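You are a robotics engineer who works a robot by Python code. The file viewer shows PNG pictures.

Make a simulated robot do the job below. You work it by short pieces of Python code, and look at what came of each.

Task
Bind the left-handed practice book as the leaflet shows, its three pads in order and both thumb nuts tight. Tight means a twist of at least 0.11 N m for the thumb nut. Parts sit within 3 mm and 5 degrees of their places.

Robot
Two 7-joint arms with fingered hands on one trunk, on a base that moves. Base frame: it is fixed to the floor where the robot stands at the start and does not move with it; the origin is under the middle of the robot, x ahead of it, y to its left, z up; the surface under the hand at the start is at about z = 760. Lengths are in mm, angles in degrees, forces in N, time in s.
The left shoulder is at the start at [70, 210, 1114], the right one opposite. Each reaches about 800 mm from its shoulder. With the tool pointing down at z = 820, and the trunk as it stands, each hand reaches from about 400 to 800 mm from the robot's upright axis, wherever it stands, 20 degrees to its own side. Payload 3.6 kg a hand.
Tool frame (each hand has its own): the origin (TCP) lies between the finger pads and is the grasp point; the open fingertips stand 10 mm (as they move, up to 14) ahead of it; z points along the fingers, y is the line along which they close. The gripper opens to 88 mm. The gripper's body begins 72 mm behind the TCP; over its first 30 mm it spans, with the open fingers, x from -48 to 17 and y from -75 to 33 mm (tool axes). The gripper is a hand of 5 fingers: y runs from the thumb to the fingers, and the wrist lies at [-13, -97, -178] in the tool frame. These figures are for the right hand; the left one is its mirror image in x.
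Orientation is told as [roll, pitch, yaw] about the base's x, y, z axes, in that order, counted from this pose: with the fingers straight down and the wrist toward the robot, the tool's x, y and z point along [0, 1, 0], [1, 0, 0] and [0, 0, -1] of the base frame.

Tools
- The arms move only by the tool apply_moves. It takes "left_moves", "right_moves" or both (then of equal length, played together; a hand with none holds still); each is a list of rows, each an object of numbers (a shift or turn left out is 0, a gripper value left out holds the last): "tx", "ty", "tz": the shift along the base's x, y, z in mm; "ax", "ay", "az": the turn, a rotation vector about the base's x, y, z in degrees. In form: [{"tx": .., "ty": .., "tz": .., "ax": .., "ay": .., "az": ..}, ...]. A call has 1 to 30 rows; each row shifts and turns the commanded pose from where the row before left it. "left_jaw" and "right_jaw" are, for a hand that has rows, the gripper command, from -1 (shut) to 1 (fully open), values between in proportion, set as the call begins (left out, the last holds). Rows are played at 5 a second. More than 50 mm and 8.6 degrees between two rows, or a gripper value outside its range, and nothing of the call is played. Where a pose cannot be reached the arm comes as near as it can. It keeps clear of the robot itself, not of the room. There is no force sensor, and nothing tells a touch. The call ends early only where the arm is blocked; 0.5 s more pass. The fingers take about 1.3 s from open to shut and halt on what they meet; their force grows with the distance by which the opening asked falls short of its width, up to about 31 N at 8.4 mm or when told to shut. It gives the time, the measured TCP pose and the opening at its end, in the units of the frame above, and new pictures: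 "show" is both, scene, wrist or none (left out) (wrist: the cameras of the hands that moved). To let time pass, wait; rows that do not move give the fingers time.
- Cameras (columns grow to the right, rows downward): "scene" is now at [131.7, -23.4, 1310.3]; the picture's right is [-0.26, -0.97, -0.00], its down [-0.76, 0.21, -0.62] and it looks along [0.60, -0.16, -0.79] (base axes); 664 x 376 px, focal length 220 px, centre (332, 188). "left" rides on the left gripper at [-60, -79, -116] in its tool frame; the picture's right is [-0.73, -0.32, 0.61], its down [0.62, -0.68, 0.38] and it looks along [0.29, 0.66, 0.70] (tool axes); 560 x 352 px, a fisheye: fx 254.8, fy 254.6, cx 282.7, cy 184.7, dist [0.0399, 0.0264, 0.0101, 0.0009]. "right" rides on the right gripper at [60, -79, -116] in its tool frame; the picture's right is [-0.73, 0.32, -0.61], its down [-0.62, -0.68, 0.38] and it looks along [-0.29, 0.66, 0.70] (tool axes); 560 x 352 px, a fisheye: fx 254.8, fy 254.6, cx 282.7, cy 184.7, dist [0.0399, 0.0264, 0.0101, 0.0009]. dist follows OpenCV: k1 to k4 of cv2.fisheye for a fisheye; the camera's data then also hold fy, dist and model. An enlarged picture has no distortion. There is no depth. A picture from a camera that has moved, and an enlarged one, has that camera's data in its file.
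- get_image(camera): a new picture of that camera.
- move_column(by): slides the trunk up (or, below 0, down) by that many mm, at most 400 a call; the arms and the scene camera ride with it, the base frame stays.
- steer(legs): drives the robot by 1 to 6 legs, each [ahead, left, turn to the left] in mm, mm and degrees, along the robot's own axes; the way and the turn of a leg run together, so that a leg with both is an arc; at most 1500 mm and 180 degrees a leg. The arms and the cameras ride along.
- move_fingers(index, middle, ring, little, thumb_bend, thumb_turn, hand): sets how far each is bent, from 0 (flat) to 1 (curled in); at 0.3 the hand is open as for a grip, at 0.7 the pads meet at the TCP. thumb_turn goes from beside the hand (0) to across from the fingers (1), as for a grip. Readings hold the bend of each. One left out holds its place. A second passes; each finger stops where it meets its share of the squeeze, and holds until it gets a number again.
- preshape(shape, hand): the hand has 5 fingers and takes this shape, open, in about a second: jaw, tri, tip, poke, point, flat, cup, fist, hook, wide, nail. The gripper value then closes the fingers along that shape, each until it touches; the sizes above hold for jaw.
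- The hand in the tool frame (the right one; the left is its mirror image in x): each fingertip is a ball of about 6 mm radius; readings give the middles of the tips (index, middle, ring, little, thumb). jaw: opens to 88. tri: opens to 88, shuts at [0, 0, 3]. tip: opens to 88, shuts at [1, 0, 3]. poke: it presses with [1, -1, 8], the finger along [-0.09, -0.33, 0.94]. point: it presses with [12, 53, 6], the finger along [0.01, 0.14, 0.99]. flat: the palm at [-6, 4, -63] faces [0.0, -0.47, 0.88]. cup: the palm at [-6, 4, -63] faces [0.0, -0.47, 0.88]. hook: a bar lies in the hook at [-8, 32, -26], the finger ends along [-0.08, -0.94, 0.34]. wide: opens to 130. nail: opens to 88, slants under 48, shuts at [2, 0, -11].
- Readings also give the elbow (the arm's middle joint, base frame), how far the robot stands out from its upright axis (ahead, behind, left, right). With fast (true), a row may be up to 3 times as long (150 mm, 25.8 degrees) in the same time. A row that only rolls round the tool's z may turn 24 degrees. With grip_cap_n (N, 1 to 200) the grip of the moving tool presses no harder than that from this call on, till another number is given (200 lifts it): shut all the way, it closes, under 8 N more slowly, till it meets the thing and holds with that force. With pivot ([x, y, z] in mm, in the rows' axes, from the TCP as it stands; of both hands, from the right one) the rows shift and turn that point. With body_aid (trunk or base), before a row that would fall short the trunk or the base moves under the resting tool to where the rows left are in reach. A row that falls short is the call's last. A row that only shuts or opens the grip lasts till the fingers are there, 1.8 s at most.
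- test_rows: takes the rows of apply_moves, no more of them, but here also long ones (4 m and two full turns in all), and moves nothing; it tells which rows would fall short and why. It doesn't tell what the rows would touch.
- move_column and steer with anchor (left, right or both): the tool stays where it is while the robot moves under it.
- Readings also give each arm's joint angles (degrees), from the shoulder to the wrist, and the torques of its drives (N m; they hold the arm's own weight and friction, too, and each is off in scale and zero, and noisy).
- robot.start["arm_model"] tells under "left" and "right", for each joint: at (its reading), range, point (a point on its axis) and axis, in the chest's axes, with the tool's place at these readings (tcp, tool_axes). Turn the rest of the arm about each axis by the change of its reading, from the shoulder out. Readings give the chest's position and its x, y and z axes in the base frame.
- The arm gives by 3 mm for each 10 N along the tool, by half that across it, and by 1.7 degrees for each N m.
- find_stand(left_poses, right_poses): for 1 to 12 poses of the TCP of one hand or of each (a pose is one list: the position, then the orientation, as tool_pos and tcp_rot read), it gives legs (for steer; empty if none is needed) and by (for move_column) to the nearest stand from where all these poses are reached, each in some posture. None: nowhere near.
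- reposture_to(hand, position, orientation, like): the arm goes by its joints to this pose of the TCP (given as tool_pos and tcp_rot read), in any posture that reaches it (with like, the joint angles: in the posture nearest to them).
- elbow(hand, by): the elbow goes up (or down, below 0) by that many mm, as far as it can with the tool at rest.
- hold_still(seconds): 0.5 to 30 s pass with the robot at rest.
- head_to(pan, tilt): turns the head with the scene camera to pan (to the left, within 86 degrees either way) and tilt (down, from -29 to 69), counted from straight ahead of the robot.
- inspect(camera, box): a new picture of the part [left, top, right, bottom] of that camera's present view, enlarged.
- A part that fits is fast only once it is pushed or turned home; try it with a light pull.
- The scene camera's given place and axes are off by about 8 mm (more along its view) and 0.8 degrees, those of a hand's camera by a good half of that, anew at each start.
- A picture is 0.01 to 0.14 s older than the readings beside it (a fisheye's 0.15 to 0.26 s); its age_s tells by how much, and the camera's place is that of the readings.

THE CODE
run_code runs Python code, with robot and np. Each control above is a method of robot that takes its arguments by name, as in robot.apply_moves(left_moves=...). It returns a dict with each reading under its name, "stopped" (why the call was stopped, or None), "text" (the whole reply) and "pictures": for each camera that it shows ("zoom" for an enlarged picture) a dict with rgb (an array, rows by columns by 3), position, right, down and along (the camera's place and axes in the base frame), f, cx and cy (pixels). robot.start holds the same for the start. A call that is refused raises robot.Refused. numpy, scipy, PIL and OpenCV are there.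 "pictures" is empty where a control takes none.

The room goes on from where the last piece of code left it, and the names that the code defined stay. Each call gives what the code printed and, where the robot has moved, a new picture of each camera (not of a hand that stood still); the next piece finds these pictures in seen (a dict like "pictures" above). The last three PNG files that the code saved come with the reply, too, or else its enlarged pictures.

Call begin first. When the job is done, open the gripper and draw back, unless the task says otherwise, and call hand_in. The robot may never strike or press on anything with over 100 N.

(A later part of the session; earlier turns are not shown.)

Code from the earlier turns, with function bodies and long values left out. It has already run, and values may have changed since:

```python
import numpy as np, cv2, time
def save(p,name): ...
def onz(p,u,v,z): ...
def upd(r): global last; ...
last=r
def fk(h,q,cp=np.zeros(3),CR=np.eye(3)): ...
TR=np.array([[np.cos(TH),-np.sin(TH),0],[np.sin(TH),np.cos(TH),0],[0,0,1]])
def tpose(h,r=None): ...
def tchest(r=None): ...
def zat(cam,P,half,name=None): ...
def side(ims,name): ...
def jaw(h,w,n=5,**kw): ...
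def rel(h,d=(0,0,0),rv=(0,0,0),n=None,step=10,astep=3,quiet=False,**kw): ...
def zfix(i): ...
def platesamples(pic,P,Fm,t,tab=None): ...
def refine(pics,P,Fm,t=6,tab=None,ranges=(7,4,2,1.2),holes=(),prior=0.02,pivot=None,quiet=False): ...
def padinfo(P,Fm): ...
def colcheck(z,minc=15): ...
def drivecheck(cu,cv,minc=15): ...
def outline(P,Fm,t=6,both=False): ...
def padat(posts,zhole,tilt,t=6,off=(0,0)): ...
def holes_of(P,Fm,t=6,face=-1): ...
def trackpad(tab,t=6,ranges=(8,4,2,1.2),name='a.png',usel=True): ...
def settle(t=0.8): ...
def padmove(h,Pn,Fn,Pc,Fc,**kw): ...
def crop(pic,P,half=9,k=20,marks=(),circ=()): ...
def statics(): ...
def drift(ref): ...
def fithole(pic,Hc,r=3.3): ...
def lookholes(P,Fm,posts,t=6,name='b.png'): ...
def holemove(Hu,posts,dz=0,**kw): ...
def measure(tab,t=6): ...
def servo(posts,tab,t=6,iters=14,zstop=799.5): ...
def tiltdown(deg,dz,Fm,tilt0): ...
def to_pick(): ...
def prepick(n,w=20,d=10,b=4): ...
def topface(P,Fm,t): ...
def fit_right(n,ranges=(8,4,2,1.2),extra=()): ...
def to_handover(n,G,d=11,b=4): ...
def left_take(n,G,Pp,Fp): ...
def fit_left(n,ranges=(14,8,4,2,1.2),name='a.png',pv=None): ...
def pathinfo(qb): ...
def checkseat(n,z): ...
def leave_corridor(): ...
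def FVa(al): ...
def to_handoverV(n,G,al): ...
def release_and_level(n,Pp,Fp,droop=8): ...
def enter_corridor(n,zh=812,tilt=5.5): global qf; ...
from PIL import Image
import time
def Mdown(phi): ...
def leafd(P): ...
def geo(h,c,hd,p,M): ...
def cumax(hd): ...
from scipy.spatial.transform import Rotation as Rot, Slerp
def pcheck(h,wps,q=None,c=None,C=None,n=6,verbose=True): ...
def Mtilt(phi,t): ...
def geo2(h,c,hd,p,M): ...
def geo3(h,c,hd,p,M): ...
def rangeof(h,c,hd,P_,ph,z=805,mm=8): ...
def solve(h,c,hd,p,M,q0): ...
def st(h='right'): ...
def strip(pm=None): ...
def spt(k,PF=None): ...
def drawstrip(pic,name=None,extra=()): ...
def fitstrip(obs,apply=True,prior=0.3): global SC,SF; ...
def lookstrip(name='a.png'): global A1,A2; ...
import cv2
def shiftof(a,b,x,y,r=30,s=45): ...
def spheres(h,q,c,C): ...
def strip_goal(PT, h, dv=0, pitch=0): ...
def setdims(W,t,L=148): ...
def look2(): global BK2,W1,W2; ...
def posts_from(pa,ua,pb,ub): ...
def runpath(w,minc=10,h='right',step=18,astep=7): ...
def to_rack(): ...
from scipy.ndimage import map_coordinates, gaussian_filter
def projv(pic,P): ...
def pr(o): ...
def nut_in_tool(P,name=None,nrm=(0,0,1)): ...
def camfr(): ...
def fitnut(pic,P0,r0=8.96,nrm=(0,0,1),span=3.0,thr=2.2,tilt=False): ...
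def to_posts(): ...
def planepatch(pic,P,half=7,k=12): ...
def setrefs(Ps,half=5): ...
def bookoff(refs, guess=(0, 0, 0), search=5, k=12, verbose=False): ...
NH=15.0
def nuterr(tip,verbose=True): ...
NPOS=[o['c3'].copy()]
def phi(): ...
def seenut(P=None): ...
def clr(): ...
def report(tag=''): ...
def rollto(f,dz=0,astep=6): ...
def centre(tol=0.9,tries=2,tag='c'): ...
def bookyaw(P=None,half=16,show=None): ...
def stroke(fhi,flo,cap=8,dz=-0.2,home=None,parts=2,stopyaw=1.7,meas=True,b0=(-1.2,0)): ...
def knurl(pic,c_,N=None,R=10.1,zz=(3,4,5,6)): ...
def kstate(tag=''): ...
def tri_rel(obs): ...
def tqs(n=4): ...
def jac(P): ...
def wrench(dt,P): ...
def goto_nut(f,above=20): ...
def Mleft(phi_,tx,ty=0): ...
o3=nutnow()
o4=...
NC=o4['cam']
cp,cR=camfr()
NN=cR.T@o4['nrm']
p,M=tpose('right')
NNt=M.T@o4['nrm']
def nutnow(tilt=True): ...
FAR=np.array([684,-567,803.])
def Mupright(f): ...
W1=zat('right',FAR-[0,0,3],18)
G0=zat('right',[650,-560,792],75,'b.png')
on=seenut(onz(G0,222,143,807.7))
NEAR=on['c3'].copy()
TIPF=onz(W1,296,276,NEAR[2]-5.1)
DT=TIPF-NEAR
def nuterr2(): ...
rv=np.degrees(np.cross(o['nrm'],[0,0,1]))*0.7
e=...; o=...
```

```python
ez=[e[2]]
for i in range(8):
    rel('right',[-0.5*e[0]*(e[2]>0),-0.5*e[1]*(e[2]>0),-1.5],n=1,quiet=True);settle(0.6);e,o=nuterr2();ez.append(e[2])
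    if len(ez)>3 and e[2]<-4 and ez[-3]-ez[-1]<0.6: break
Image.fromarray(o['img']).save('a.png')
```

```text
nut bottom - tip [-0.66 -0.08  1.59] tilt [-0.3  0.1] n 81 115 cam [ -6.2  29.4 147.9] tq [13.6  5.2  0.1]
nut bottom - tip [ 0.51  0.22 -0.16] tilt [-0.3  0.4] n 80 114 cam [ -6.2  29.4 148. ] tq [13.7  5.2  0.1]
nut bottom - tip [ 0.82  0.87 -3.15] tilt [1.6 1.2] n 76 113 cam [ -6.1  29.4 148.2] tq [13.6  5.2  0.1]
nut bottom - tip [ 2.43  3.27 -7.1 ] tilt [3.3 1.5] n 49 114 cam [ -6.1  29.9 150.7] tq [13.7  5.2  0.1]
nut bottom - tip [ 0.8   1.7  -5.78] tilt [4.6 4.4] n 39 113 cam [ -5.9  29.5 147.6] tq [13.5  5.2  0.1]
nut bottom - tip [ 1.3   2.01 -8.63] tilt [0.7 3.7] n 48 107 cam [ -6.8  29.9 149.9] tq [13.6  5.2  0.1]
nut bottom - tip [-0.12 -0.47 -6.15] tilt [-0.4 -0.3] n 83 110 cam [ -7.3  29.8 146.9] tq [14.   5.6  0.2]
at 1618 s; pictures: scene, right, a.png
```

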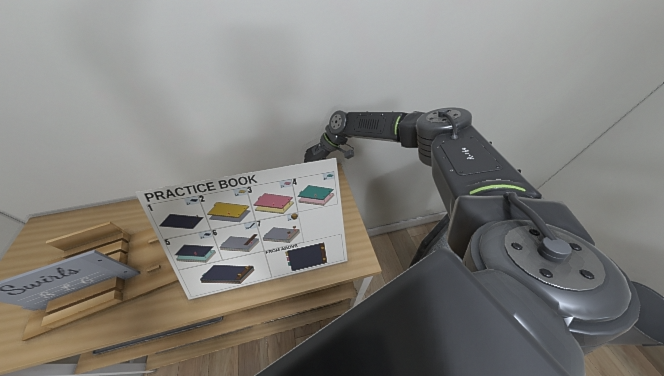

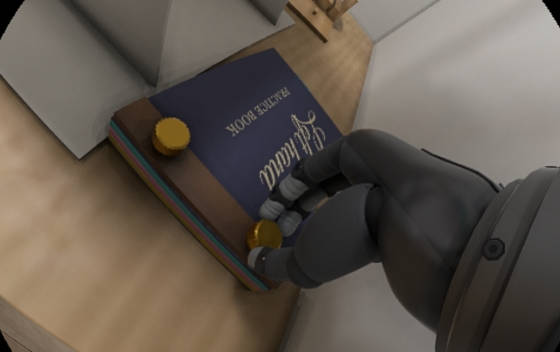

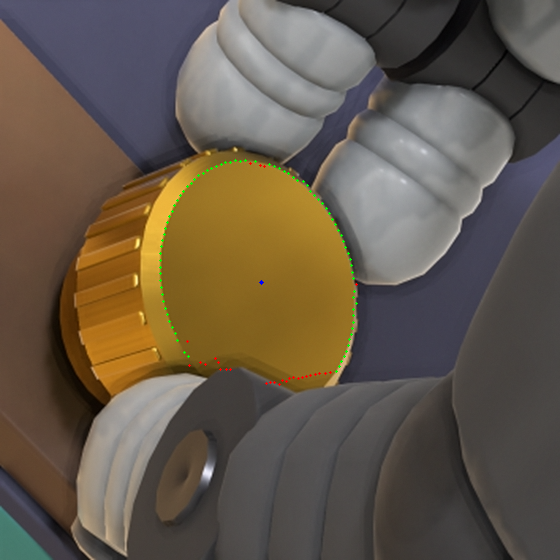

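```python
NPOS[0]=o['c3'].copy();NT=np.array([0,0,-2.6]);OTH=[NEAR.copy()]
jaw('right',28,n=4);rel('right',[0,0,3],n=1,quiet=True)
p,M=tpose('right');runpath([(p,Mdown(90))],8,astep=2);settle(0.5);centre(tol=0.8,tries=3)
def other():
    on=seenut(OTH[0])
    if on is not None and on['n']>50: OTH[0]=on['c3'].copy();return True
    return False
def pairyaw():
    d=(NPOS[0]-OTH[0])*np.sign((NPOS[0]-OTH[0])[0]);return round(float(np.degrees(np.arctan2(d[1],d[0]))),1)
LOG2=[]
def stroke2(fhi,flo,cap=8,dz=-0.2,home=None,b0=(0,0),first=False):
    if not first:
        upd(robot.apply_moves(right_moves=[{}]*3,right_jaw=26/44-1));rollto(fhi,dz=-dz,astep=7);settle(0.5)
    o=seenut();p,M=tpose('right')
    if o is None or o['n']<40: raise Exception('nut not seen')
    NPOS[0]=o['c3'].copy();d=NPOS[0]-M@NT-p;ok=other();h_=round(float((NPOS[0]-OTH[0])[2]),2) if ok else None;y0=pairyaw();cl0=clr()
    if np.linalg.norm(d)>6: raise Exception('nut far off '+str(d))
    if np.abs(d).max()>0.9: rel('right',d*0.8,n=1,quiet=True)
    upd(robot.apply_moves(right_moves=[{}]*4,right_jaw=-1,grip_cap_n=cap))
    bias=np.array(b0,float)+(0 if home is None else np.clip(0.2*(np.array(home)-NPOS[0][:2]),-0.8,0.8))
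    r=rel('right',[bias[0],bias[1],dz],[0,0,flo-phi()],astep=5,quiet=True)
    if r['stopped']: raise Exception(r['stopped'])
    LOG2.append(h_);cl1=clr()
    print(len(LOG2),'h',h_,'pos',NPOS[0].round(1),'d',d.round(1),'yaw',y0,'end %.0f'%phi(),'w',last['right_grip_width'],{k:v[0] for k,v in {**cl0,**cl1}.items()},'t',round(last['time']))
    if min([x[0] for x in list(cl0.values())+list(cl1.values())]+[99])<8: raise Exception('near')
    return o
t0=time.time()
o=stroke2(90,32,first=True,dz=-0.6,b0=(0.5,0));o=kstate();
for i in range(4): o=stroke2(90,30,home=(692,-565))
print(time.time()-t0);Image.fromarray(o['img']).save('a.png')
```

```text
right width 27.3 [[6.7, 20.3, 3.4], [-7.1, 20.6, 2.8], [-20.6, -5.9, -46.5], [-31.0, -7.0, -51.6], [-0.4, -21.0, 3.1]]
right T [ 686.32 -565.12  813.5 ] z [ 0. -0. -1.] y [-0.  1. -0.] w 27.3 q [73.5, 43.1, -97.5, 57.1, 129.4, -53.8, -79.2] elb [ 450. -777. 1106.] chest [  51. -477. 1177.] (26, 'wall', 'wrist')
1 h 3.35 pos [ 684.7 -566.   810.2] d [-0.6 -0.2 -0.5] yaw -7.4 end 32 w 12.9 {'wall': 27} t 1630
 phi 32.1 knurl 9.6 rel hand 7.5 book -7.2 cam [ -4.2  27.1 146.7] n 84 w 12.9 tq7 0.0
2 h 3.33 pos [ 684.7 -566.6  810.8] d [ 0.8 -0.8 -0.1] yaw -7.3 end 30 w 12.8 {'wall': 27} t 1640
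3 h 3.06 pos [ 687.5 -566.5  811.1] d [ 1.3 -1.5 -0.6] yaw -6.8 end 30 w 11.0 {'wall': 26} t 1650
4 h 2.73 pos [ 688.4 -567.   810.2] d [ 1.7  0.  -0.7] yaw -6.3 end 30 w 9.6 {'wall': 24} t 1660
5 h 2.77 pos [ 689.3 -566.7  810.7] d [-2.7  1.2  1.1] yaw -6.3 end 30 w 12.4 {'wall': 20} t 1672
114.70479369163513
at 1672 s; pictures: scene, right, a.png
```

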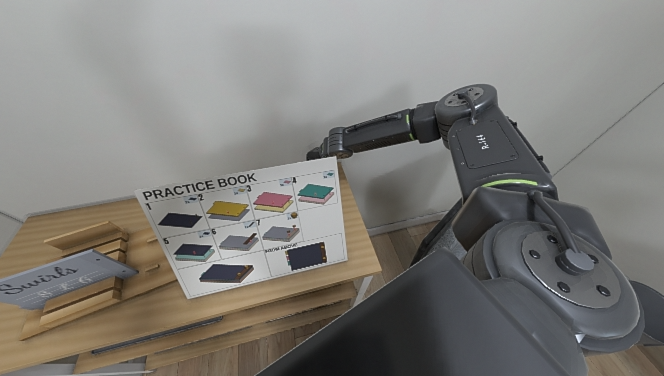

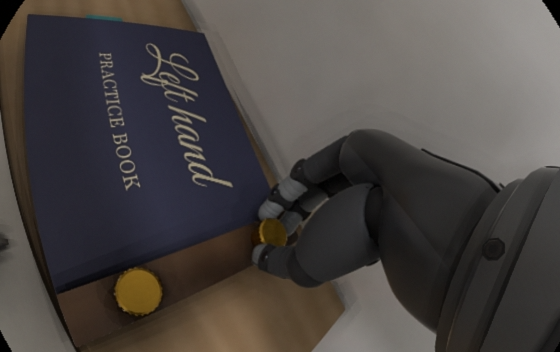

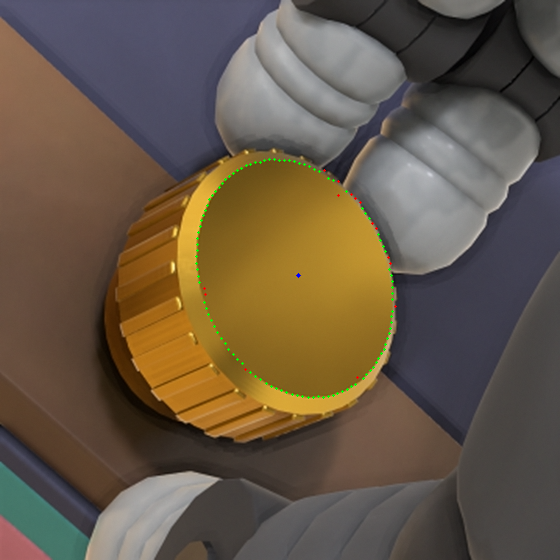

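```python
for i in range(11):
    o=stroke2(89,29,home=(688,-565),b0=(-0.4,0))
    if pairyaw()<-10: break
Image.fromarray(o['img']).save('a.png')
```

```text
6 h 2.76 pos [ 689.5 -567.3  809.8] d [-0.1 -0.8 -2.1] yaw -6.2 end 29 w 12.0 {'wall': 23} t 1683
7 h 2.13 pos [ 689.8 -566.8  809.2] d [-0.1 -0.4 -0.4] yaw -6.2 end 29 w 11.9 {'wall': 23} t 1693
8 h 2.06 pos [ 688.4 -567.   810.5] d [ 1.1 -0.3  0.3] yaw -6.2 end 29 w 11.5 {'wall': 26} t 1703
9 h 2.01 pos [ 688.7 -567.3  809.8] d [ 1.  -0.9 -0.7] yaw -6.4 end 29 w 11.2 {'wall': 26} t 1713
10 h 1.97 pos [ 690.1 -568.2  809.8] d [ 1.7 -0.4  0.3] yaw -6.1 end 29 w 10.8 {'wall': 24} t 1723
11 h 1.64 pos [ 689.8 -567.2  809.5] d [-0.7 -1.  -0.3] yaw -6.2 end 29 w 14.1 {'wall': 23} t 1733
12 h 1.64 pos [ 688.4 -567.3  808.9] d [ 3.9 -0.3 -1.8] yaw -6.4 end 29 w 11.8 {'wall': 26} t 1744
13 h 1.61 pos [ 689.1 -567.6  809.3] d [-0.3  1.1  1. ] yaw -6.2 end 29 w 14.8 {'wall': 23} t 1754
14 h 1.71 pos [ 690.4 -565.5  809.1] d [0.7 0.9 0.7] yaw -6.1 end 29 w 12.9 {'wall': 24} t 1764
15 h 1.54 pos [ 690.3 -565.2  808.8] d [ 1.1 -0.2  0. ] yaw -6.0 end 29 w 12.2 {'wall': 23} t 1774
16 h 1.42 pos [ 690.6 -566.8  809.3] d [ 1.6 -1.4 -0.7] yaw -6.1 end 29 w 11.8 {'wall': 24} t 1784
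at 1784 s; pictures: scene, a.png
```

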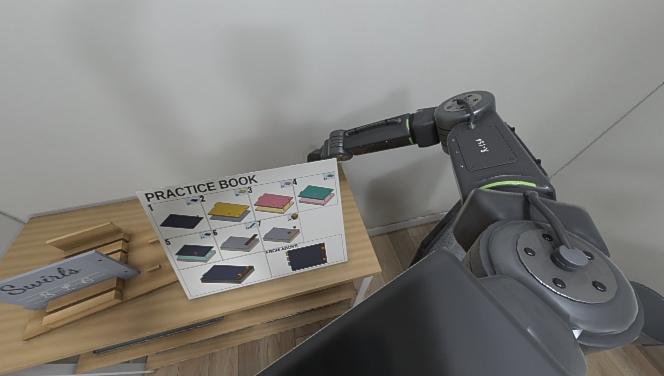

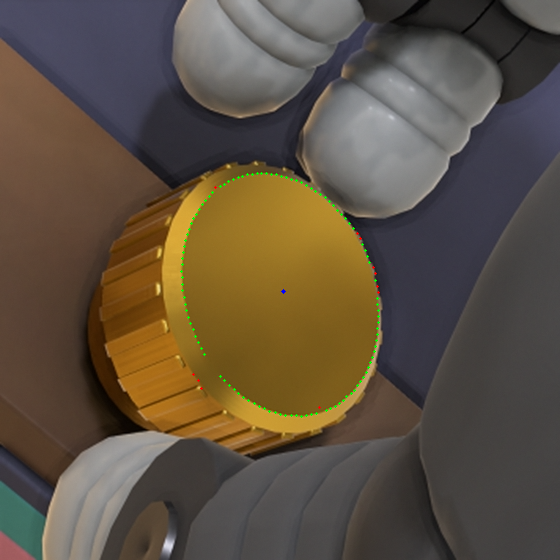

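```python
def release_gauge(w=26):
    Ta=tqs(2).mean(0);upd(robot.apply_moves(right_moves=[{}]*4,right_jaw=w/44-1));Tc=tqs(2).mean(0)
    w_,s_,r_=wrench(Ta-Tc,NPOS[0]);print('   F',w_[:3].round(1),'T',w_[3:].round(3),'dtq',(Ta-Tc).round(2));return w_
release_gauge()
def kstate(tag=''):
    o=seenut()
    if o is None or o['n']<25: print(tag,'nut unseen');return None
    cp,cR=camfr();k=knurl(o['pic'],o['c3'],24);o['cam']=cR.T@(o['c3']-cp);o['k']=k;o['rel']=(k-phi())%15
    print(tag,'phi %.1f'%phi(),'knurl %.1f'%k,'rel hand %.1f'%o['rel'],'cam',o['cam'].round(1),'n',o['n'],'w',last['right_grip_width']);return o
rollto(88,dz=0.2,astep=7);settle(0.5);centre(tol=0.8);kstate('open')
upd(robot.apply_moves(right_moves=[{}]*4,right_jaw=-1,grip_cap_n=8));kstate('shut')
for i in range(4):
    rel('right',[0,0,0],[0,0,-7.5],n=2,quiet=True);o=kstate()
release_gauge();o=kstate('open');other();print(pairyaw(),(o['c3']-OTH[0]).round(2))
```

```text
F [-0.  -2.9  0.2] T [ 0.01  0.02 -0.01] dtq [-0.09  1.56 -0.71 -1.   -0.11 -0.52 -0.07]
open phi 87.7 knurl 15.0 rel hand 2.3 cam [ -3.6  26.7 146.6] n 109 w 25.3
shut phi 87.8 knurl 13.7 rel hand 0.9 cam [ -4.5  26.8 146.9] n 85 w 13.5
 phi 80.8 knurl 8.1 rel hand 2.3 cam [ -4.2  27.2 146.9] n 83 w 13.4
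 phi 73.1 knurl 14.8 rel hand 1.7 cam [ -4.5  27.2 146.5] n 89 w 13.1
 phi 65.7 knurl 9.9 rel hand 4.2 cam [ -4.6  28.  146.4] n 84 w 12.3
 phi 58.0 knurl 1.6 rel hand 3.6 cam [ -4.7  28.  146.7] n 82 w 12.9
   F [-0.9  1.4  2.1] T [-0.02  0.02  0.01] dtq [ 0.84 -1.04  0.94  0.7   0.25  0.08  0.06]
open phi 58.0 knurl 0.6 rel hand 2.6 cam [ -5.   28.2 147.4] n 106 w 25.9
-6.0 [79.28 -9.31  1.33]
at 1802 s; pictures: scene, right, 2987_zoom.png, 2995_zoom.png, 2997_zoom.png
```

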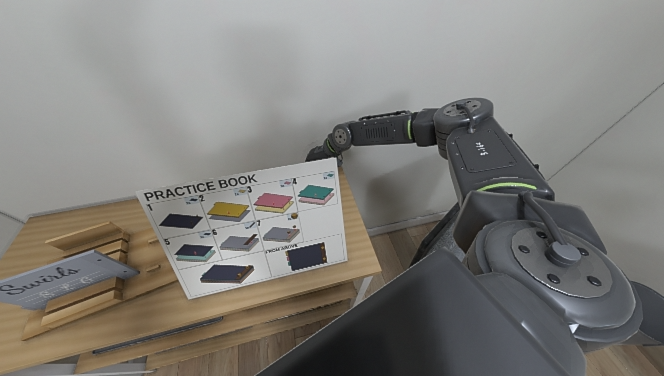

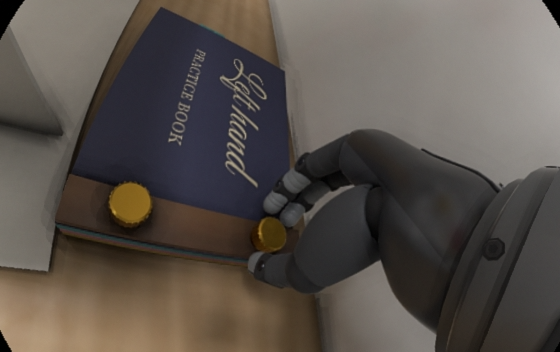

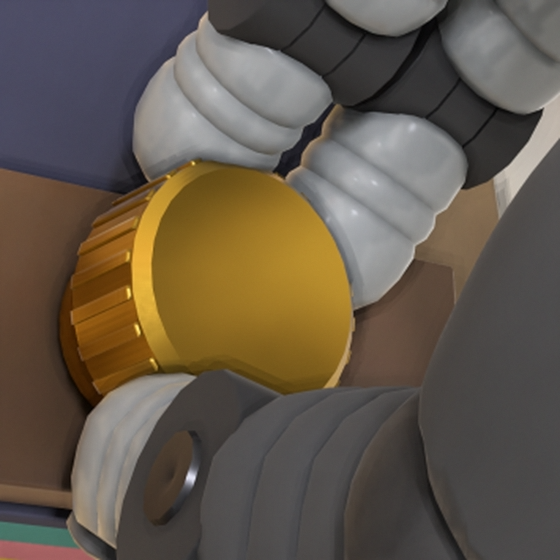

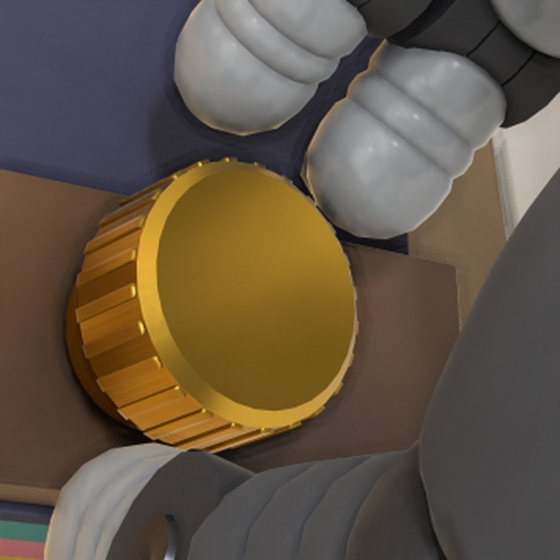

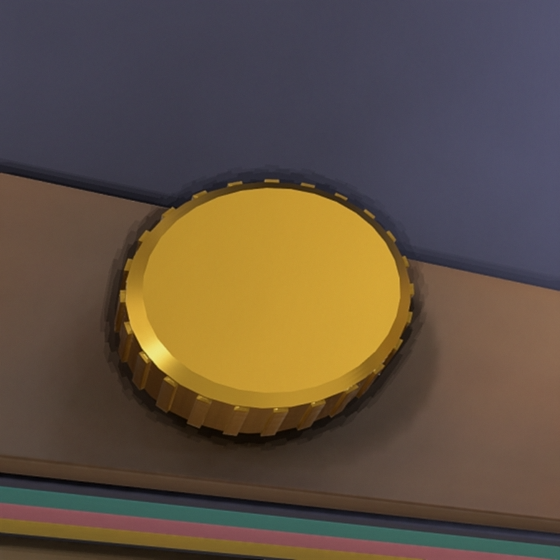

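```python
def stroke3(fhi,flo,cap=8,dz=-0.1,home=None,b0=(0,0)):
    rollto(fhi,astep=7);settle(0.5)
    o=seenut();p,M=tpose('right')
    if o is None or o['n']<40: raise Exception('nut not seen')
    NPOS[0]=o['c3'].copy();d=NPOS[0]-M@NT-p;ok=other();h_=round(float((NPOS[0]-OTH[0])[2]),2) if ok else None;y0=pairyaw();cl0=clr()
    k0=knurl(o['pic'],o['c3'],24)
    if np.linalg.norm(d)>6: raise Exception('nut far off '+str(d))
    if np.abs(d).max()>0.9: rel('right',d*0.8,n=1,quiet=True)
    upd(robot.apply_moves(right_moves=[{}]*4,right_jaw=-1,grip_cap_n=cap))
    bias=np.array(b0,float)+(0 if home is None else np.clip(0.2*(np.array(home)-NPOS[0][:2]),-0.8,0.8))
    r=rel('right',[bias[0],bias[1],dz],[0,0,flo-phi()],astep=5,quiet=True)
    if r['stopped']: raise Exception(r['stopped'])
    LOG2.append(h_);cl1=clr();Ta=np.array(last['right_joint torques']);wd=last['right_grip_width'];ft=np.array(last['right_fingertips'])[[0,1,4],1]
    upd(robot.apply_moves(right_moves=[{}]*4,right_jaw=26/44-1));Tc=np.array(last['right_joint torques']);w_=wrench(Ta-Tc,NPOS[0])[0]
    print(len(LOG2),'h',h_,'k %.1f'%k0,'pos',NPOS[0].round(1),'d',d.round(1),'yaw',y0,'tips y',ft,'F',w_[:3].round(1),'Tz %.3f'%w_[5],{k:v[0] for k,v in {**cl0,**cl1}.items()})
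    if min([x[0] for x in list(cl0.values())+list(cl1.values())]+[99])<8: raise Exception('near')
    return o,w_,ft
for i in range(8):
    o,w_,ft=stroke3(89,29,home=(688,-565),b0=(-0.4,0))
    if abs(w_[5])>0.07 or abs(ft[0]-ft[1])>5 or pairyaw()<-10: break
Image.fromarray(o['img']).save('a.png')
```

```text
17 h 1.02 k 1.1 pos [ 689.4 -568.3  808.6] d [-0.1 -0.3 -0.7] yaw -6.6 tips y [ 12.4  12.2 -13.6] F [-1.2  2.2  0.9] Tz -0.018 {'wall': 23}
18 h 1.29 k 3.3 pos [ 689.4 -568.8  808.9] d [-0.9 -2.1 -0.5] yaw -6.6 tips y [ 13.2  12.  -12.7] F [0.9 1.7 1.8] Tz 0.006 {'wall': 23}
19 h 0.82 k 2.7 pos [ 689.9 -567.9  808.9] d [ 2.1 -0.6 -0.5] yaw -6.4 tips y [ 13.2  13.3 -13.1] F [-1.8 -2.2  4.4] Tz 0.085 {'wall': 24}
at 1833 s; pictures: scene, right, a.png
```

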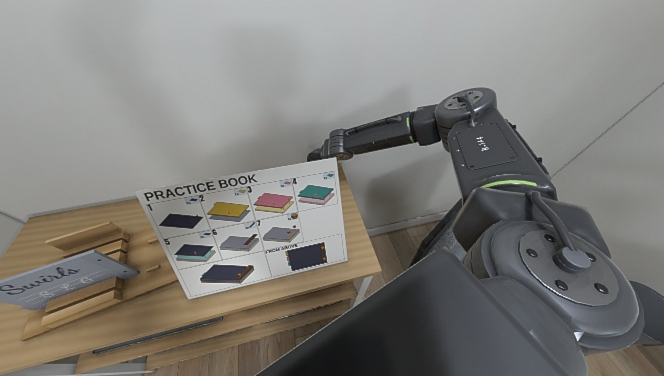

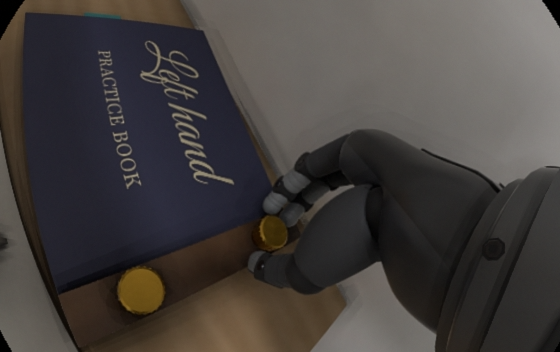

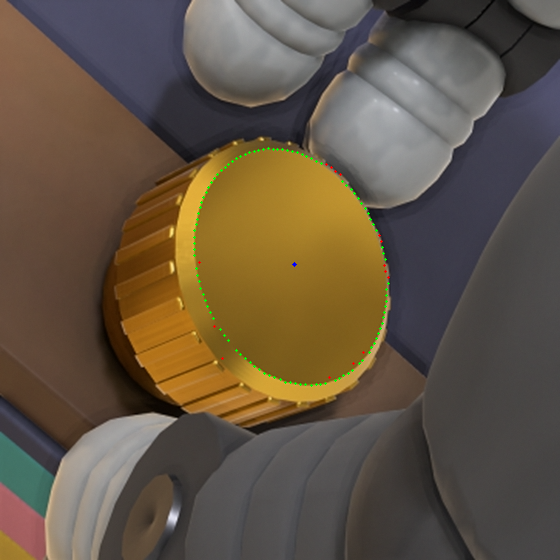

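```python
def stroke4(fhi,flo,cap=8,dz=-1.3,home=None,b0=(0,0),step=10,maxslip=12,maxmove=2.5):
    rollto(fhi,astep=7);settle(0.5);centre(tol=0.9,tries=2)
    o=seenut();NPOS[0]=o['c3'].copy();ok=other();h_=round(float((NPOS[0]-OTH[0])[2]),2) if ok else None;y0=pairyaw();cl0=clr()
    cp,cR=camfr();cam0=cR.T@(o['c3']-cp);k=knurl(o['pic'],o['c3'],24);f=phi();turned=0;hand=0;tr=[]
    upd(robot.apply_moves(right_moves=[{}]*4,right_jaw=-1,grip_cap_n=cap))
    bias=np.array(b0,float)+(0 if home is None else np.clip(0.2*(np.array(home)-NPOS[0][:2]),-0.8,0.8))
    n=int(round((fhi-flo)/step))
    for i in range(n):
        r=rel('right',np.array([bias[0],bias[1],dz])/n,[0,0,-step],astep=5,quiet=True)
        if r['stopped']: raise Exception(r['stopped'])
        o=seenut()
        if o is None or o['n']<25: print('nut unseen');break
        k1=knurl(o['pic'],o['c3'],24);f1=phi();dk=(k-k1+2.5)%15-2.5;turned+=dk;hand+=f-f1;k,f=k1,f1;tr.append(round(dk))
        cp,cR=camfr();mv=cR.T@(o['c3']-cp)-cam0
        if hand-turned>maxslip or np.linalg.norm(mv[:2])>maxmove: break
    cl1=clr();Ta=tqs(1).mean(0);ft=np.array(last['right_fingertips'])[[0,1,4],1]
    upd(robot.apply_moves(right_moves=[{}]*4,right_jaw=26/44-1));Tc=np.array(last['right_joint torques']);w_=wrench(Ta-Tc,NPOS[0])[0]
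    LOG2.append(h_)
    print(len(LOG2),'h',h_,'pos',NPOS[0].round(1),'yaw',y0,'hand %.0f nut %.0f'%(hand,turned),tr,'mv',mv.round(1),'F',w_[:3].round(1),'T',w_[3:].round(3),'dq7 %.2f'%(Ta-Tc)[6],{k:v[0] for k,v in {**cl0,**cl1}.items()})
    return o,hand,turned
for i in range(5):
    o,hand,turned=stroke4(89,29,home=(688,-565),b0=(-0.4,0))
    if hand-turned>12: break
if o: Image.fromarray(o['img']).save('a.png')
```

```text
20 h 0.64 pos [ 689.8 -567.4  807.7] yaw -6.3 hand 40 nut 25 [12, 6, 9, -2] mv [-0.1  0.8 -0.6] F [-1.  -0.3  0.7] T [0.05 0.04 0.06] dq7 -0.01 {'wall': 23}
at 1845 s; pictures: scene, right, a.png
```

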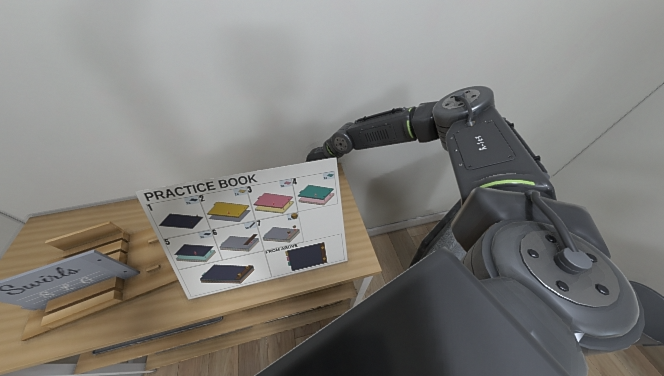

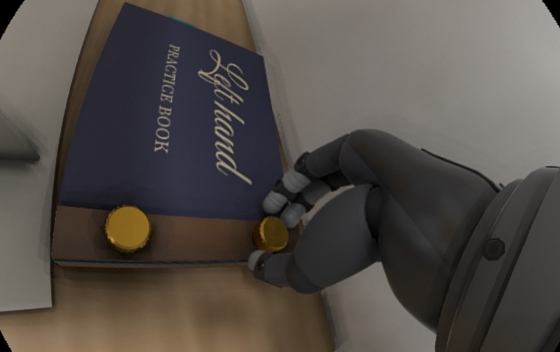

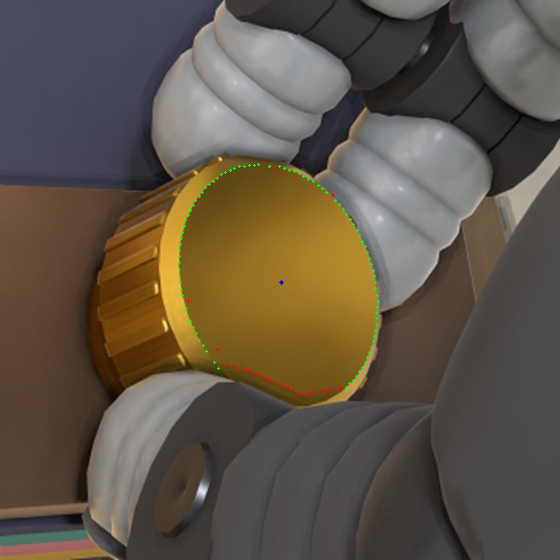

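```python
def twist(dt,P):
    c,C=tchest();p,M,pts,ax=fk('right',last['right_joint angles'],c,C);P=np.array(P)+(p-tpose('right')[0])-[0,0,6]
    m=np.linalg.solve(ax[4:],dt[4:]);r_=P-pts[5];r_/=np.linalg.norm(r_);return float(m@r_/r_[2])
def stroke5(fhi,flo,cap=8,dz=-1.3,home=None,b0=(0,0),step=7.5,maxslip=10,maxmove=2.5):
    rollto(fhi,astep=7);settle(0.5);centre(tol=0.9,tries=2)
    o=seenut();NPOS[0]=o['c3'].copy();ok=other();h_=round(float((NPOS[0]-OTH[0])[2]),2) if ok else None;y0=pairyaw();cl0=clr()
    cp,cR=camfr();cam0=cR.T@(o['c3']-cp);k=knurl(o['pic'],o['c3'],24);f=phi();turned=0;hand=0;tr=[]
    upd(robot.apply_moves(right_moves=[{}]*4,right_jaw=-1,grip_cap_n=cap))
    bias=np.array(b0,float)+(0 if home is None else np.clip(0.2*(np.array(home)-NPOS[0][:2]),-0.8,0.8))
    n=int(round((fhi-flo)/step));mv=np.zeros(3)
    for i in range(n):
        r=rel('right',np.array([bias[0],bias[1],dz])/n,[0,0,-step],n=2,quiet=True)
        if r['stopped']: raise Exception(r['stopped'])
        Ta=np.array(last['right_joint torques'])
        o=seenut()
        if o is None or o['n']<25: print('nut unseen');break
        k1=knurl(o['pic'],o['c3'],24);f1=phi();lo=step/2-7.5;dk=(k-k1-lo)%15+lo;turned+=dk;hand+=f-f1;k,f=k1,f1;tr.append(round(dk))
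        cp,cR=camfr();mv=cR.T@(o['c3']-cp)-cam0
        if hand-turned>maxslip or np.linalg.norm(mv[:2])>maxmove: break
    cl1=clr();ft=np.array(last['right_fingertips'])[[0,1,4],1]
    upd(robot.apply_moves(right_moves=[{}]*4,right_jaw=26/44-1));Tc=np.array(last['right_joint torques']);w_=wrench(Ta-Tc,NPOS[0])[0]
    LOG2.append(h_)
    print(len(LOG2),'h',h_,'pos',NPOS[0].round(1),'yaw',y0,'hand %.0f nut %.0f'%(hand,turned),tr,'mv',mv.round(1),'F',w_[:3].round(1),'twist %.3f'%twist(Ta-Tc,NPOS[0]),(Ta-Tc)[4:].round(2),{k:v[0] for k,v in {**cl0,**cl1}.items()})
    return o,hand,turned
for i in range(5):
    o,hand,turned=stroke5(89,29,home=(688,-565),b0=(-0.4,0))
    if hand-turned>10: break
if o: Image.fromarray(o['img']).save('a.png')
```

```text
21 h 0.62 pos [ 689.7 -567.8  808.8] yaw -6.4 hand 22 nut 7 [3, 6, -2] mv [-0.4 -0.  -0.4] F [ 1.8 -1.7 -0.6] twist -0.057 [-0.37  0.27 -0.06] {'wall': 23}
at 1856 s; pictures: scene, right, a.png
```

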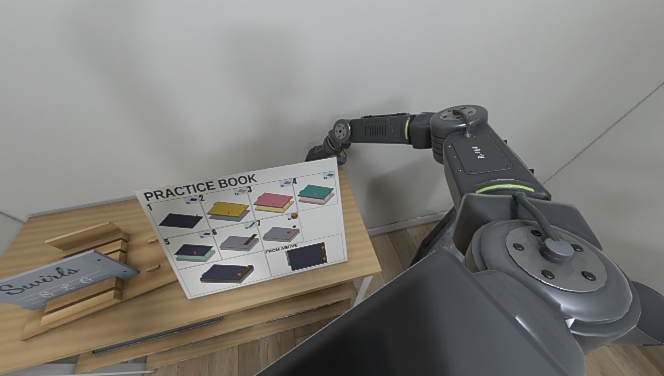

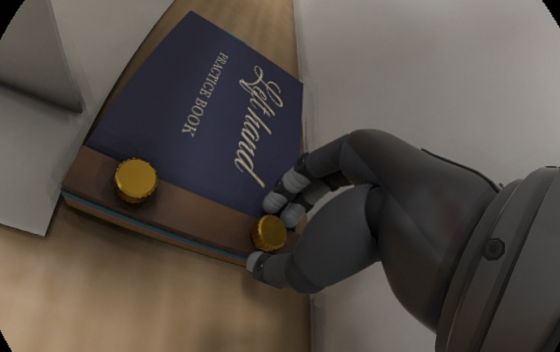

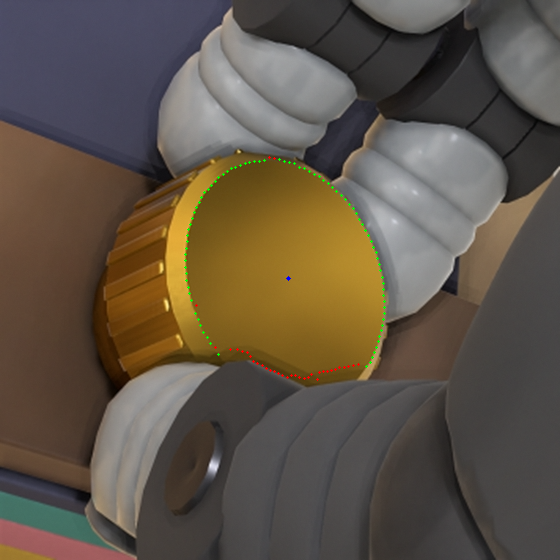

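```python
TL=[]
def kabs(o): return (knurl(o['pic'],o['c3'],24)-pairyaw())%15
def prep(f,tol=0.6):
    if abs(phi()-f)>1: rollto(f,astep=7)
    settle(0.5);centre(tol=tol,tries=3);o=seenut();NPOS[0]=o['c3'].copy();other();cp,cR=camfr();o['cam']=cR.T@(o['c3']-cp);o['k']=kabs(o);return o
def snug(o,f,w,ang=20,dz=-0.8,show=None):
    p0=NPOS[0].copy();y0=pairyaw()
    rv=TR@np.array([0,0,-ang/3.]);row=dict(tz=dz/3,az=float(rv[2]))
    r=upd(robot.apply_moves(right_moves=[{}]*4+[row]*3,right_jaw=w/44-1,grip_cap_n=200));Ta=np.array(last['right_joint torques']);ft=np.array(last['right_fingertips'])[[0,1,4],:2];wd=last['right_grip_width']
    if show: z_=zat('right',NPOS[0],22)
    upd(robot.apply_moves(right_moves=[{}]*4,right_jaw=26/44-1));Tc=np.array(last['right_joint torques']);F_=wrench(Ta-Tc,NPOS[0])[0][:3];tw=twist(Ta-Tc,NPOS[0])
    if show: save(z_,show)
    o1=prep(f);gain=(o['k']-o1['k']+1.5)%15-1.5;TL.append((w,ang,gain,tw))
    print('w',w,'ang',ang,'cam0',o['cam'].round(1),'gain %.1f'%gain,'twist %.3f'%tw,(Ta-Tc)[4:].round(2),'F',F_.round(1),'tips',ft.ravel().tolist(),'moved',(NPOS[0]-p0).round(1),'yaw',y0,pairyaw(),'h %.2f'%(NPOS[0]-OTH[0])[2])
    return o1
NT=np.array([0.2,0,-3.3])
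o=prep(89)
o=snug(o,89,12,show='a.png');o=snug(o,89,10,show='b.png');o=snug(o,89,10,show='c.png')
```

```text
w 12 ang 20 cam0 [ -2.9  25.4 146.2] gain 3.6 twist 0.052 [-0.09 -0.11 -0.05] F [-0.4 -1.3 -0.5] tips [7.7, 13.5, -7.7, 11.4, 0.0, -12.7] moved [-0.  -0.2 -0.4] yaw -6.3 -6.4 h 0.56
w 10 ang 20 cam0 [ -2.8  27.  146.2] gain 9.7 twist -0.083 [-0.41 -0.13 -0.01] F [-0.1 -2.1 -2.1] tips [8.5, 12.0, -7.2, 12.3, -1.2, -11.8] moved [ 1.2 -0.4 -0.6] yaw -6.4 -6.2 h 0.56
w 10 ang 20 cam0 [ -4.2  26.9 146.9] gain 4.9 twist -0.051 [-0.16 -0.05  0.01] F [-0.3 -0.7 -0.8] tips [7.8, 12.1, -8.4, 10.8, -0.3, -13.2] moved [-0.  -0.8  0.4] yaw -6.2 -6.3 h 0.78
at 1886 s; pictures: scene, right, a.png, b.png, c.png
```

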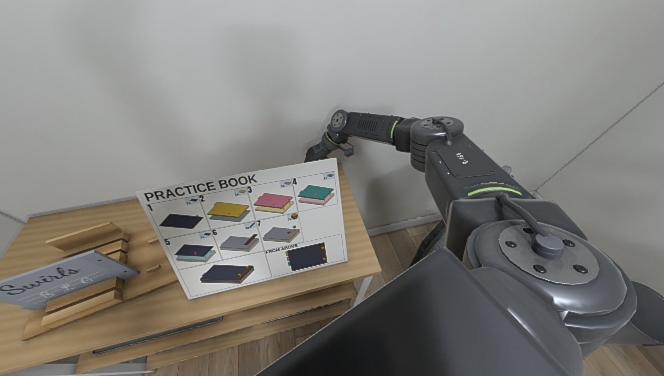

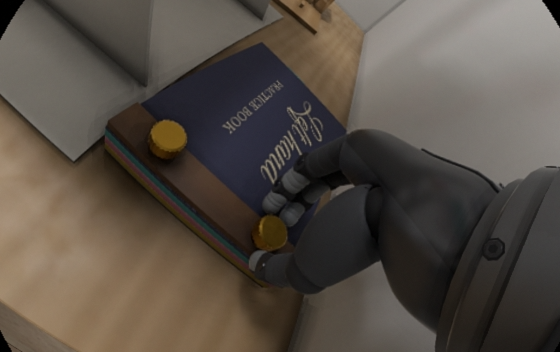

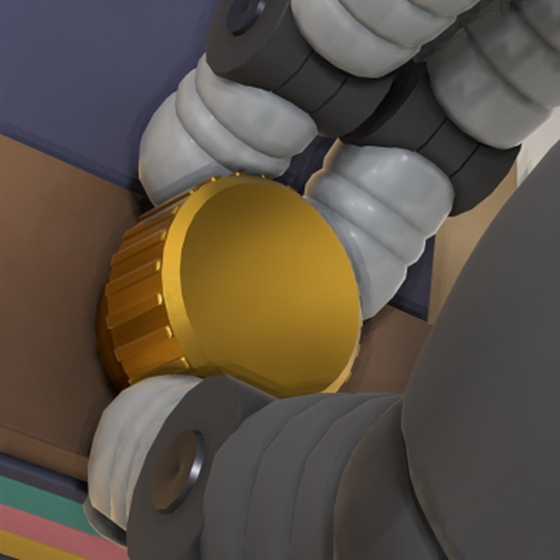

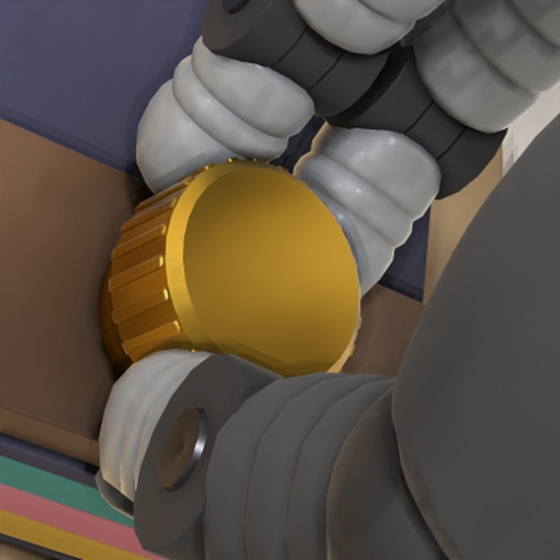

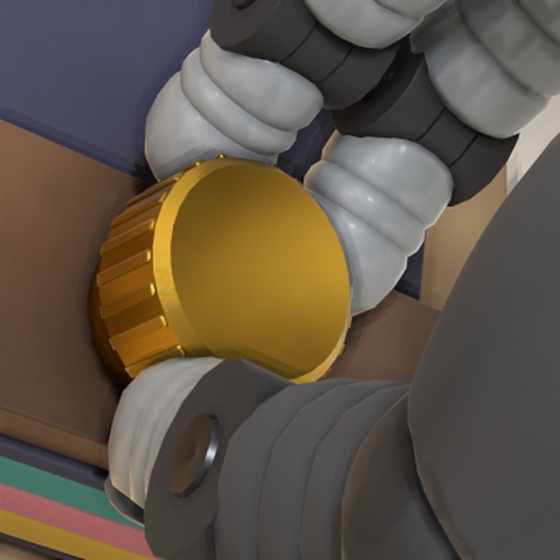

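```python
def unwrap(pic,c_,a0,a1,R=10.1,k=8,z0=0.5,z1=7):
    a=np.radians(np.arange(a0,a1,1/k));z=np.arange(z0,z1,0.1)
    X=c_+np.stack([R*np.cos(a)[None,:]+0*z[:,None],R*np.sin(a)[None,:]+0*z[:,None],-z[:,None]+0*a[None,:]],-1)
    uv=projv(pic,X).astype(np.float32);im=cv2.remap(pic['rgb'],uv[...,0],uv[...,1],cv2.INTER_LINEAR)
    im=np.clip(im.astype(float)*1.25,0,255).astype(np.uint8)
    for t in range(int(np.ceil(a0/15)*15),int(a1),15): im[:6,int((t-a0)*k):int((t-a0)*k)+2]=(0,255,255)
    return im
def camaz(o):
    v=np.array(o['pic']['position'])-o['c3'];return np.degrees(np.arctan2(v[1],v[0]))
def stack(os,name='a.png',relhand=False,labels=None):
    az=[camaz(o) for o in os];rows=[]
    for i,o in enumerate(os):
        a=az[0]+(o['f']-os[0]['f'])*relhand
        im=unwrap(o['pic'],o['c3'],a-85,a+45)
        cv2.putText(im,labels[i] if labels else '%.0f'%o['f'],(5,40),0,0.7,(255,255,255),2);rows.append(im[:,:1035]);rows.append(np.zeros((3,1035,3),np.uint8))
    Image.fromarray(np.vstack(rows)).save(name)
def snap():
    o=seenut();o['f']=phi();return o
os=[snap()]
upd(robot.apply_moves(right_moves=[{}]*4,right_jaw=11.5/44-1,grip_cap_n=200));os.append(snap());TQ=[last['right_joint torques']]
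for i in range(6):
    rel('right',[0,0,-0.15],[0,0,-5],n=1,quiet=True);os.append(snap());TQ.append(last['right_joint torques'])
upd(robot.apply_moves(right_moves=[{}]*4,right_jaw=26/44-1));os.append(snap());Tc=np.array(last['right_joint torques'])
print(twist(np.array(TQ[-1])-Tc,NPOS[0]),np.array(TQ)[:,4:],Tc[4:]);stack(os,'a.png',True);stack(os,'b.png',False)
```

```text
0.08907676212403755 [[ 0.24 -0.07 -0.01]
 [ 0.31 -0.17  0.01]
 [ 0.16  0.14 -0.01]
 [ 0.11  0.32  0.  ]
 [ 0.08  0.38  0.02]
 [ 0.02  0.19  0.01]
 [ 0.16  0.35 -0.02]] [0.02 0.36 0.  ]
at 1896 s; pictures: scene, right, a.png, b.png
```

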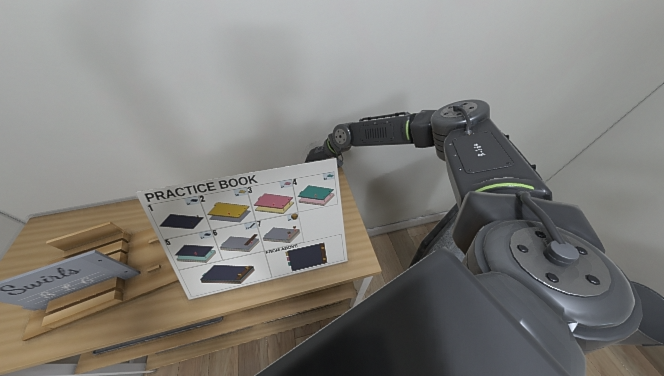

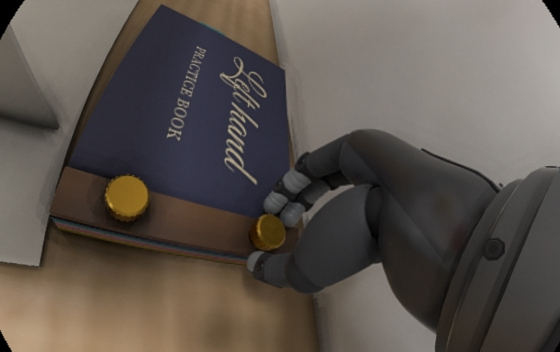

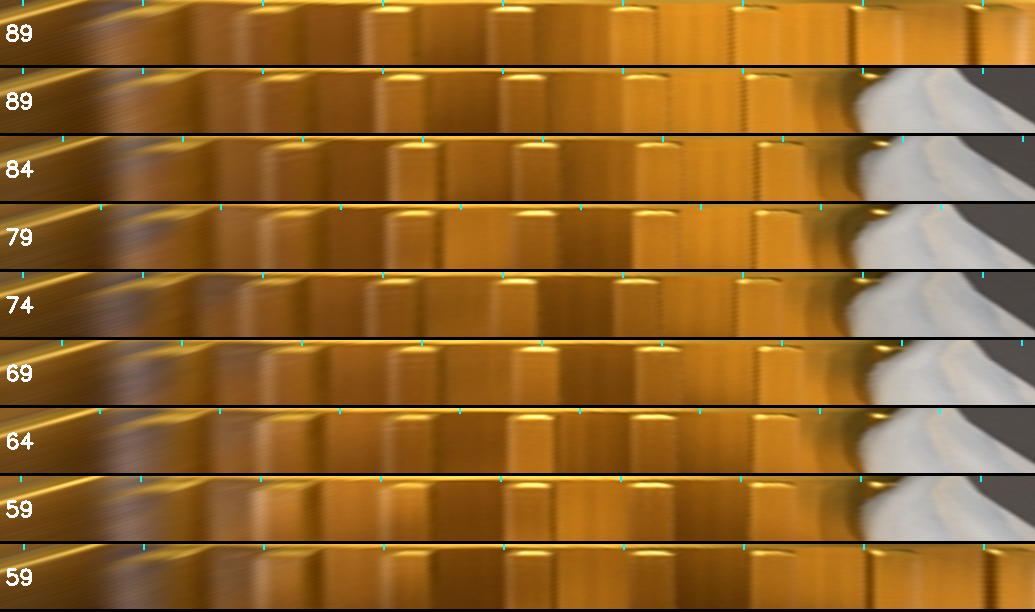

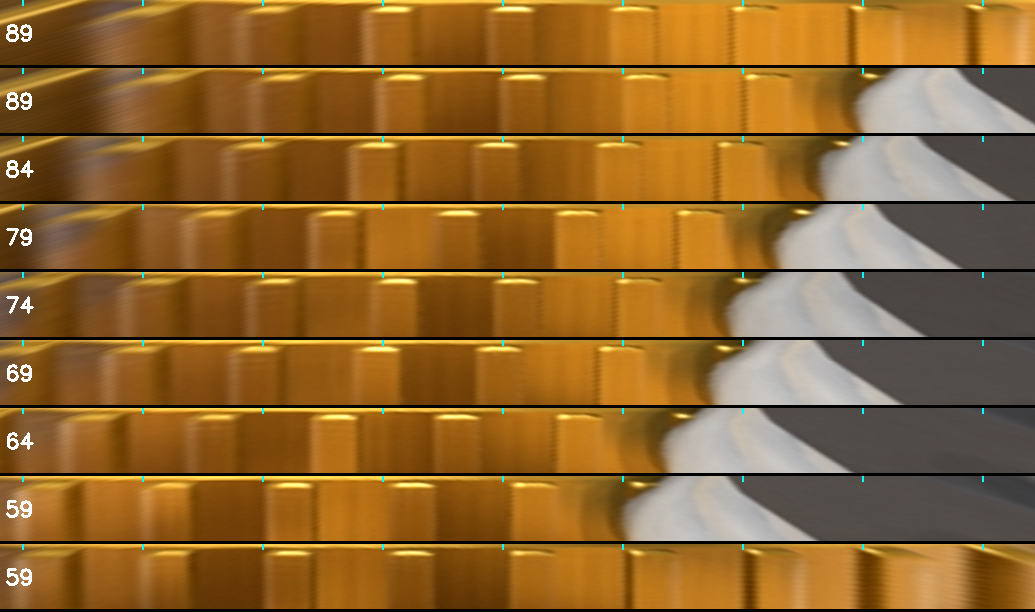

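```python
def rib(o):
    pic,c_=o['pic'],o['c3'];a=np.radians(camaz(o)+np.arange(-50,18,0.125));im=pic['rgb'].astype(float)[:,:,:2].sum(2)
    def row(z):
        uv=projv(pic,c_+np.c_[10.1*np.cos(a),10.1*np.sin(a),-z+0*a]);return map_coordinates(im,[uv[:,1],uv[:,0]],order=1)
    zz=np.arange(0.9,2.1,0.1);B=np.array([row(z)-0.5*(row(z-0.45)+row(z+0.45)) for z in zz]);s=np.clip(B.max(0),0,60);s=(s-s.mean())*np.hanning(len(s))
    z=(s*np.exp(-24j*a)).sum();return (-np.degrees(np.angle(z))/24)%15,abs(z)/len(s)
print([(round((rib(o)[0]-o['f'])%15,1),round(rib(o)[1],1)) for o in os])
def wrap(x): return (x+7.5)%15-7.5
def stroke6(fhi,flo,cap=8,dz=-1.2,home=None,b0=(0,0),n=3,maxslip=4.5,maxmove=2.5):
    rollto(fhi,astep=7);settle(0.5)
    o=snap();p,M=tpose('right');NPOS[0]=o['c3'].copy();d=NPOS[0]-M@NT-p
    if np.linalg.norm(d)>6: raise Exception('nut far off '+str(d))
    ok=other();h_=round(float((NPOS[0]-OTH[0])[2]),2) if ok else None;y0=pairyaw();cl0=clr();r0=rib(o)[0]-o['f'];OS=[o]
    if np.abs(d).max()>0.9: rel('right',d*0.8,n=1,quiet=True)
    upd(robot.apply_moves(right_moves=[{}]*4,right_jaw=-1,grip_cap_n=cap))
    bias=np.array(b0,float)+(0 if home is None else np.clip(0.2*(np.array(home)-NPOS[0][:2]),-0.8,0.8));a=(flo-phi())/n;sl=[];q7=[];flag=False
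    for i in range(n):
        r=rel('right',np.array([bias[0],bias[1],dz])/n,[0,0,a],astep=5,quiet=True)
        if r['stopped']: raise Exception(r['stopped'])
        q7.append(last['right_joint torques'][6]);o=seenut()
        if o is None or o['n']<25: print('nut unseen');flag=True;break
        o['f']=phi();OS.append(o);sl.append(round(wrap(rib(o)[0]-o['f']-r0),1));p,M=tpose('right');mv=M.T@(o['c3']-p)
        if abs(sl[-1])>maxslip or abs(mv[0])>maxmove+1: flag=True;break
    cl1=clr();upd(robot.apply_moves(right_moves=[{}]*3,right_jaw=26/44-1));LOG2.append(h_)
    print(len(LOG2),'h',h_,'pos',NPOS[0].round(1),'yaw',y0,'slip',sl,'q7',q7,'mv',mv.round(1),{k:v[0] for k,v in {**cl0,**cl1}.items()})
    return OS,flag
NT=np.array([0,0,-2.8])
for i in range(7):
    OS,flag=stroke6(89,29,home=(688,-565),b0=(-0.3,0))
    if flag: break
stack(OS,'a.png',True)
```

```text
[(np.float64(2.3), np.float64(8.2)), (np.float64(3.7), np.float64(8.1)), (np.float64(5.4), np.float64(8.1)), (np.float64(5.1), np.float64(8.2)), (np.float64(2.7), np.float64(8.3)), (np.float64(5.3), np.float64(8.4)), (np.float64(4.7), np.float64(8.3)), (np.float64(4.4), np.float64(8.2)), (np.float64(4.6), np.float64(8.4))]
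22 h 0.35 pos [ 690.3 -566.9  808.7] yaw -6.3 slip [np.float64(-6.4)] q7 [-0.07] mv [-0.8  0.1 -3.3] {'wall': 18}
at 1905 s; pictures: scene, right, a.png
```

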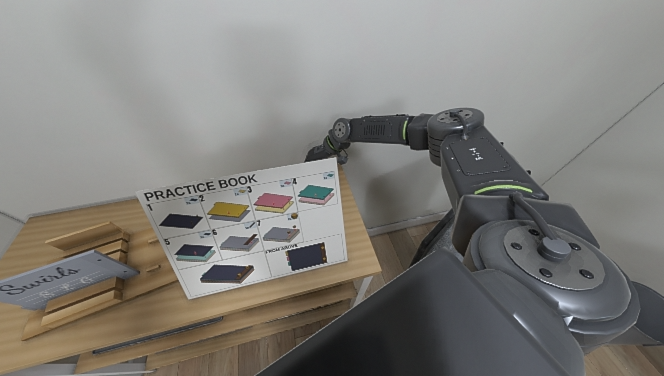

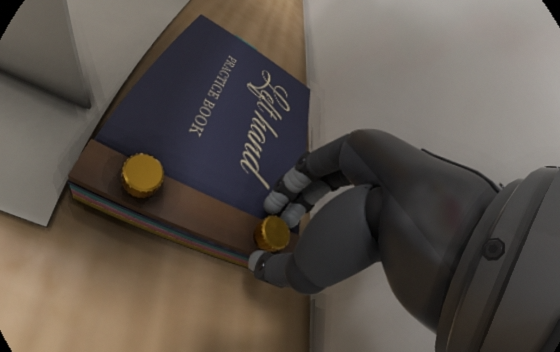

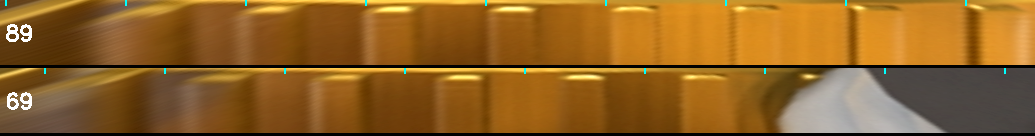

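```python
def finetest(f,w,n=6,step=5,dz=-0.15,name='a.png'):
    if abs(phi()-f)>1: rollto(f,astep=7)
    settle(0.5);centre(tol=0.7,tries=3);os=[snap()];NPOS[0]=os[0]['c3'].copy();other();y0=pairyaw();h_=(NPOS[0]-OTH[0])[2];T0=np.array(last['right_joint torques'])
    upd(robot.apply_moves(right_moves=[{}]*4,right_jaw=w/44-1,grip_cap_n=200));TQ=[]
    for i in range(n+1):
        if i: rel('right',[0,0,dz],[0,0,-step],n=1,quiet=True)
        TQ.append(last['right_joint torques']);o=seenut()
        if o is None or o['n']<25: print('unseen');break
        o['f']=phi();os.append(o);ft=np.array(last['right_fingertips']);p,M=tpose('right');mv=M.T@(o['c3']-p)
        if abs(ft[0,1]-ft[1,1])>6 or abs(mv[0])>4: print('grip drifting');break
    upd(robot.apply_moves(right_moves=[{}]*4,right_jaw=26/44-1));Tc=np.array(last['right_joint torques']);os.append(snap());NPOS[0]=os[-1]['c3'].copy();other()
    ks=[rib(o)[0] for o in os];g=[-wrap(ks[i+1]-ks[i]+step/2)+step/2 for i in range(len(ks)-1)]
    print('w',w,'h %.2f'%h_,'gain',np.round(g,1),'sum %.1f'%sum(g),'book',y0,pairyaw(),'q7',[t[6] for t in TQ],'open',T0[6],Tc[6],'twist %.3f'%twist(np.array(TQ[-1])-Tc,NPOS[0]),(np.array(TQ[-1])-Tc)[4:].round(2),'tips',ft[[0,1,4],:2].ravel().tolist(),'mv',mv.round(1))
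    stack(os,name,False);return os
os=finetest(88,11.5)
```

```text
w 11.5 h 0.58 gain [ 2.9  5.2  0.9  5.2  2.3  5.1  3.6 -0.2] sum 24.9 book -6.0 -6.3 q7 [-0.02, -0.02, -0.02, 0.0, -0.01, 0.01, 0.02] open -0.01 -0.01 twist -0.074 [-0.05  0.38  0.03] tips [6.6, 13.5, -8.3, 11.1, -0.5, -11.4] mv [ 0.5 -0.1 -3.9]
at 1917 s; pictures: scene, right, a.png
```

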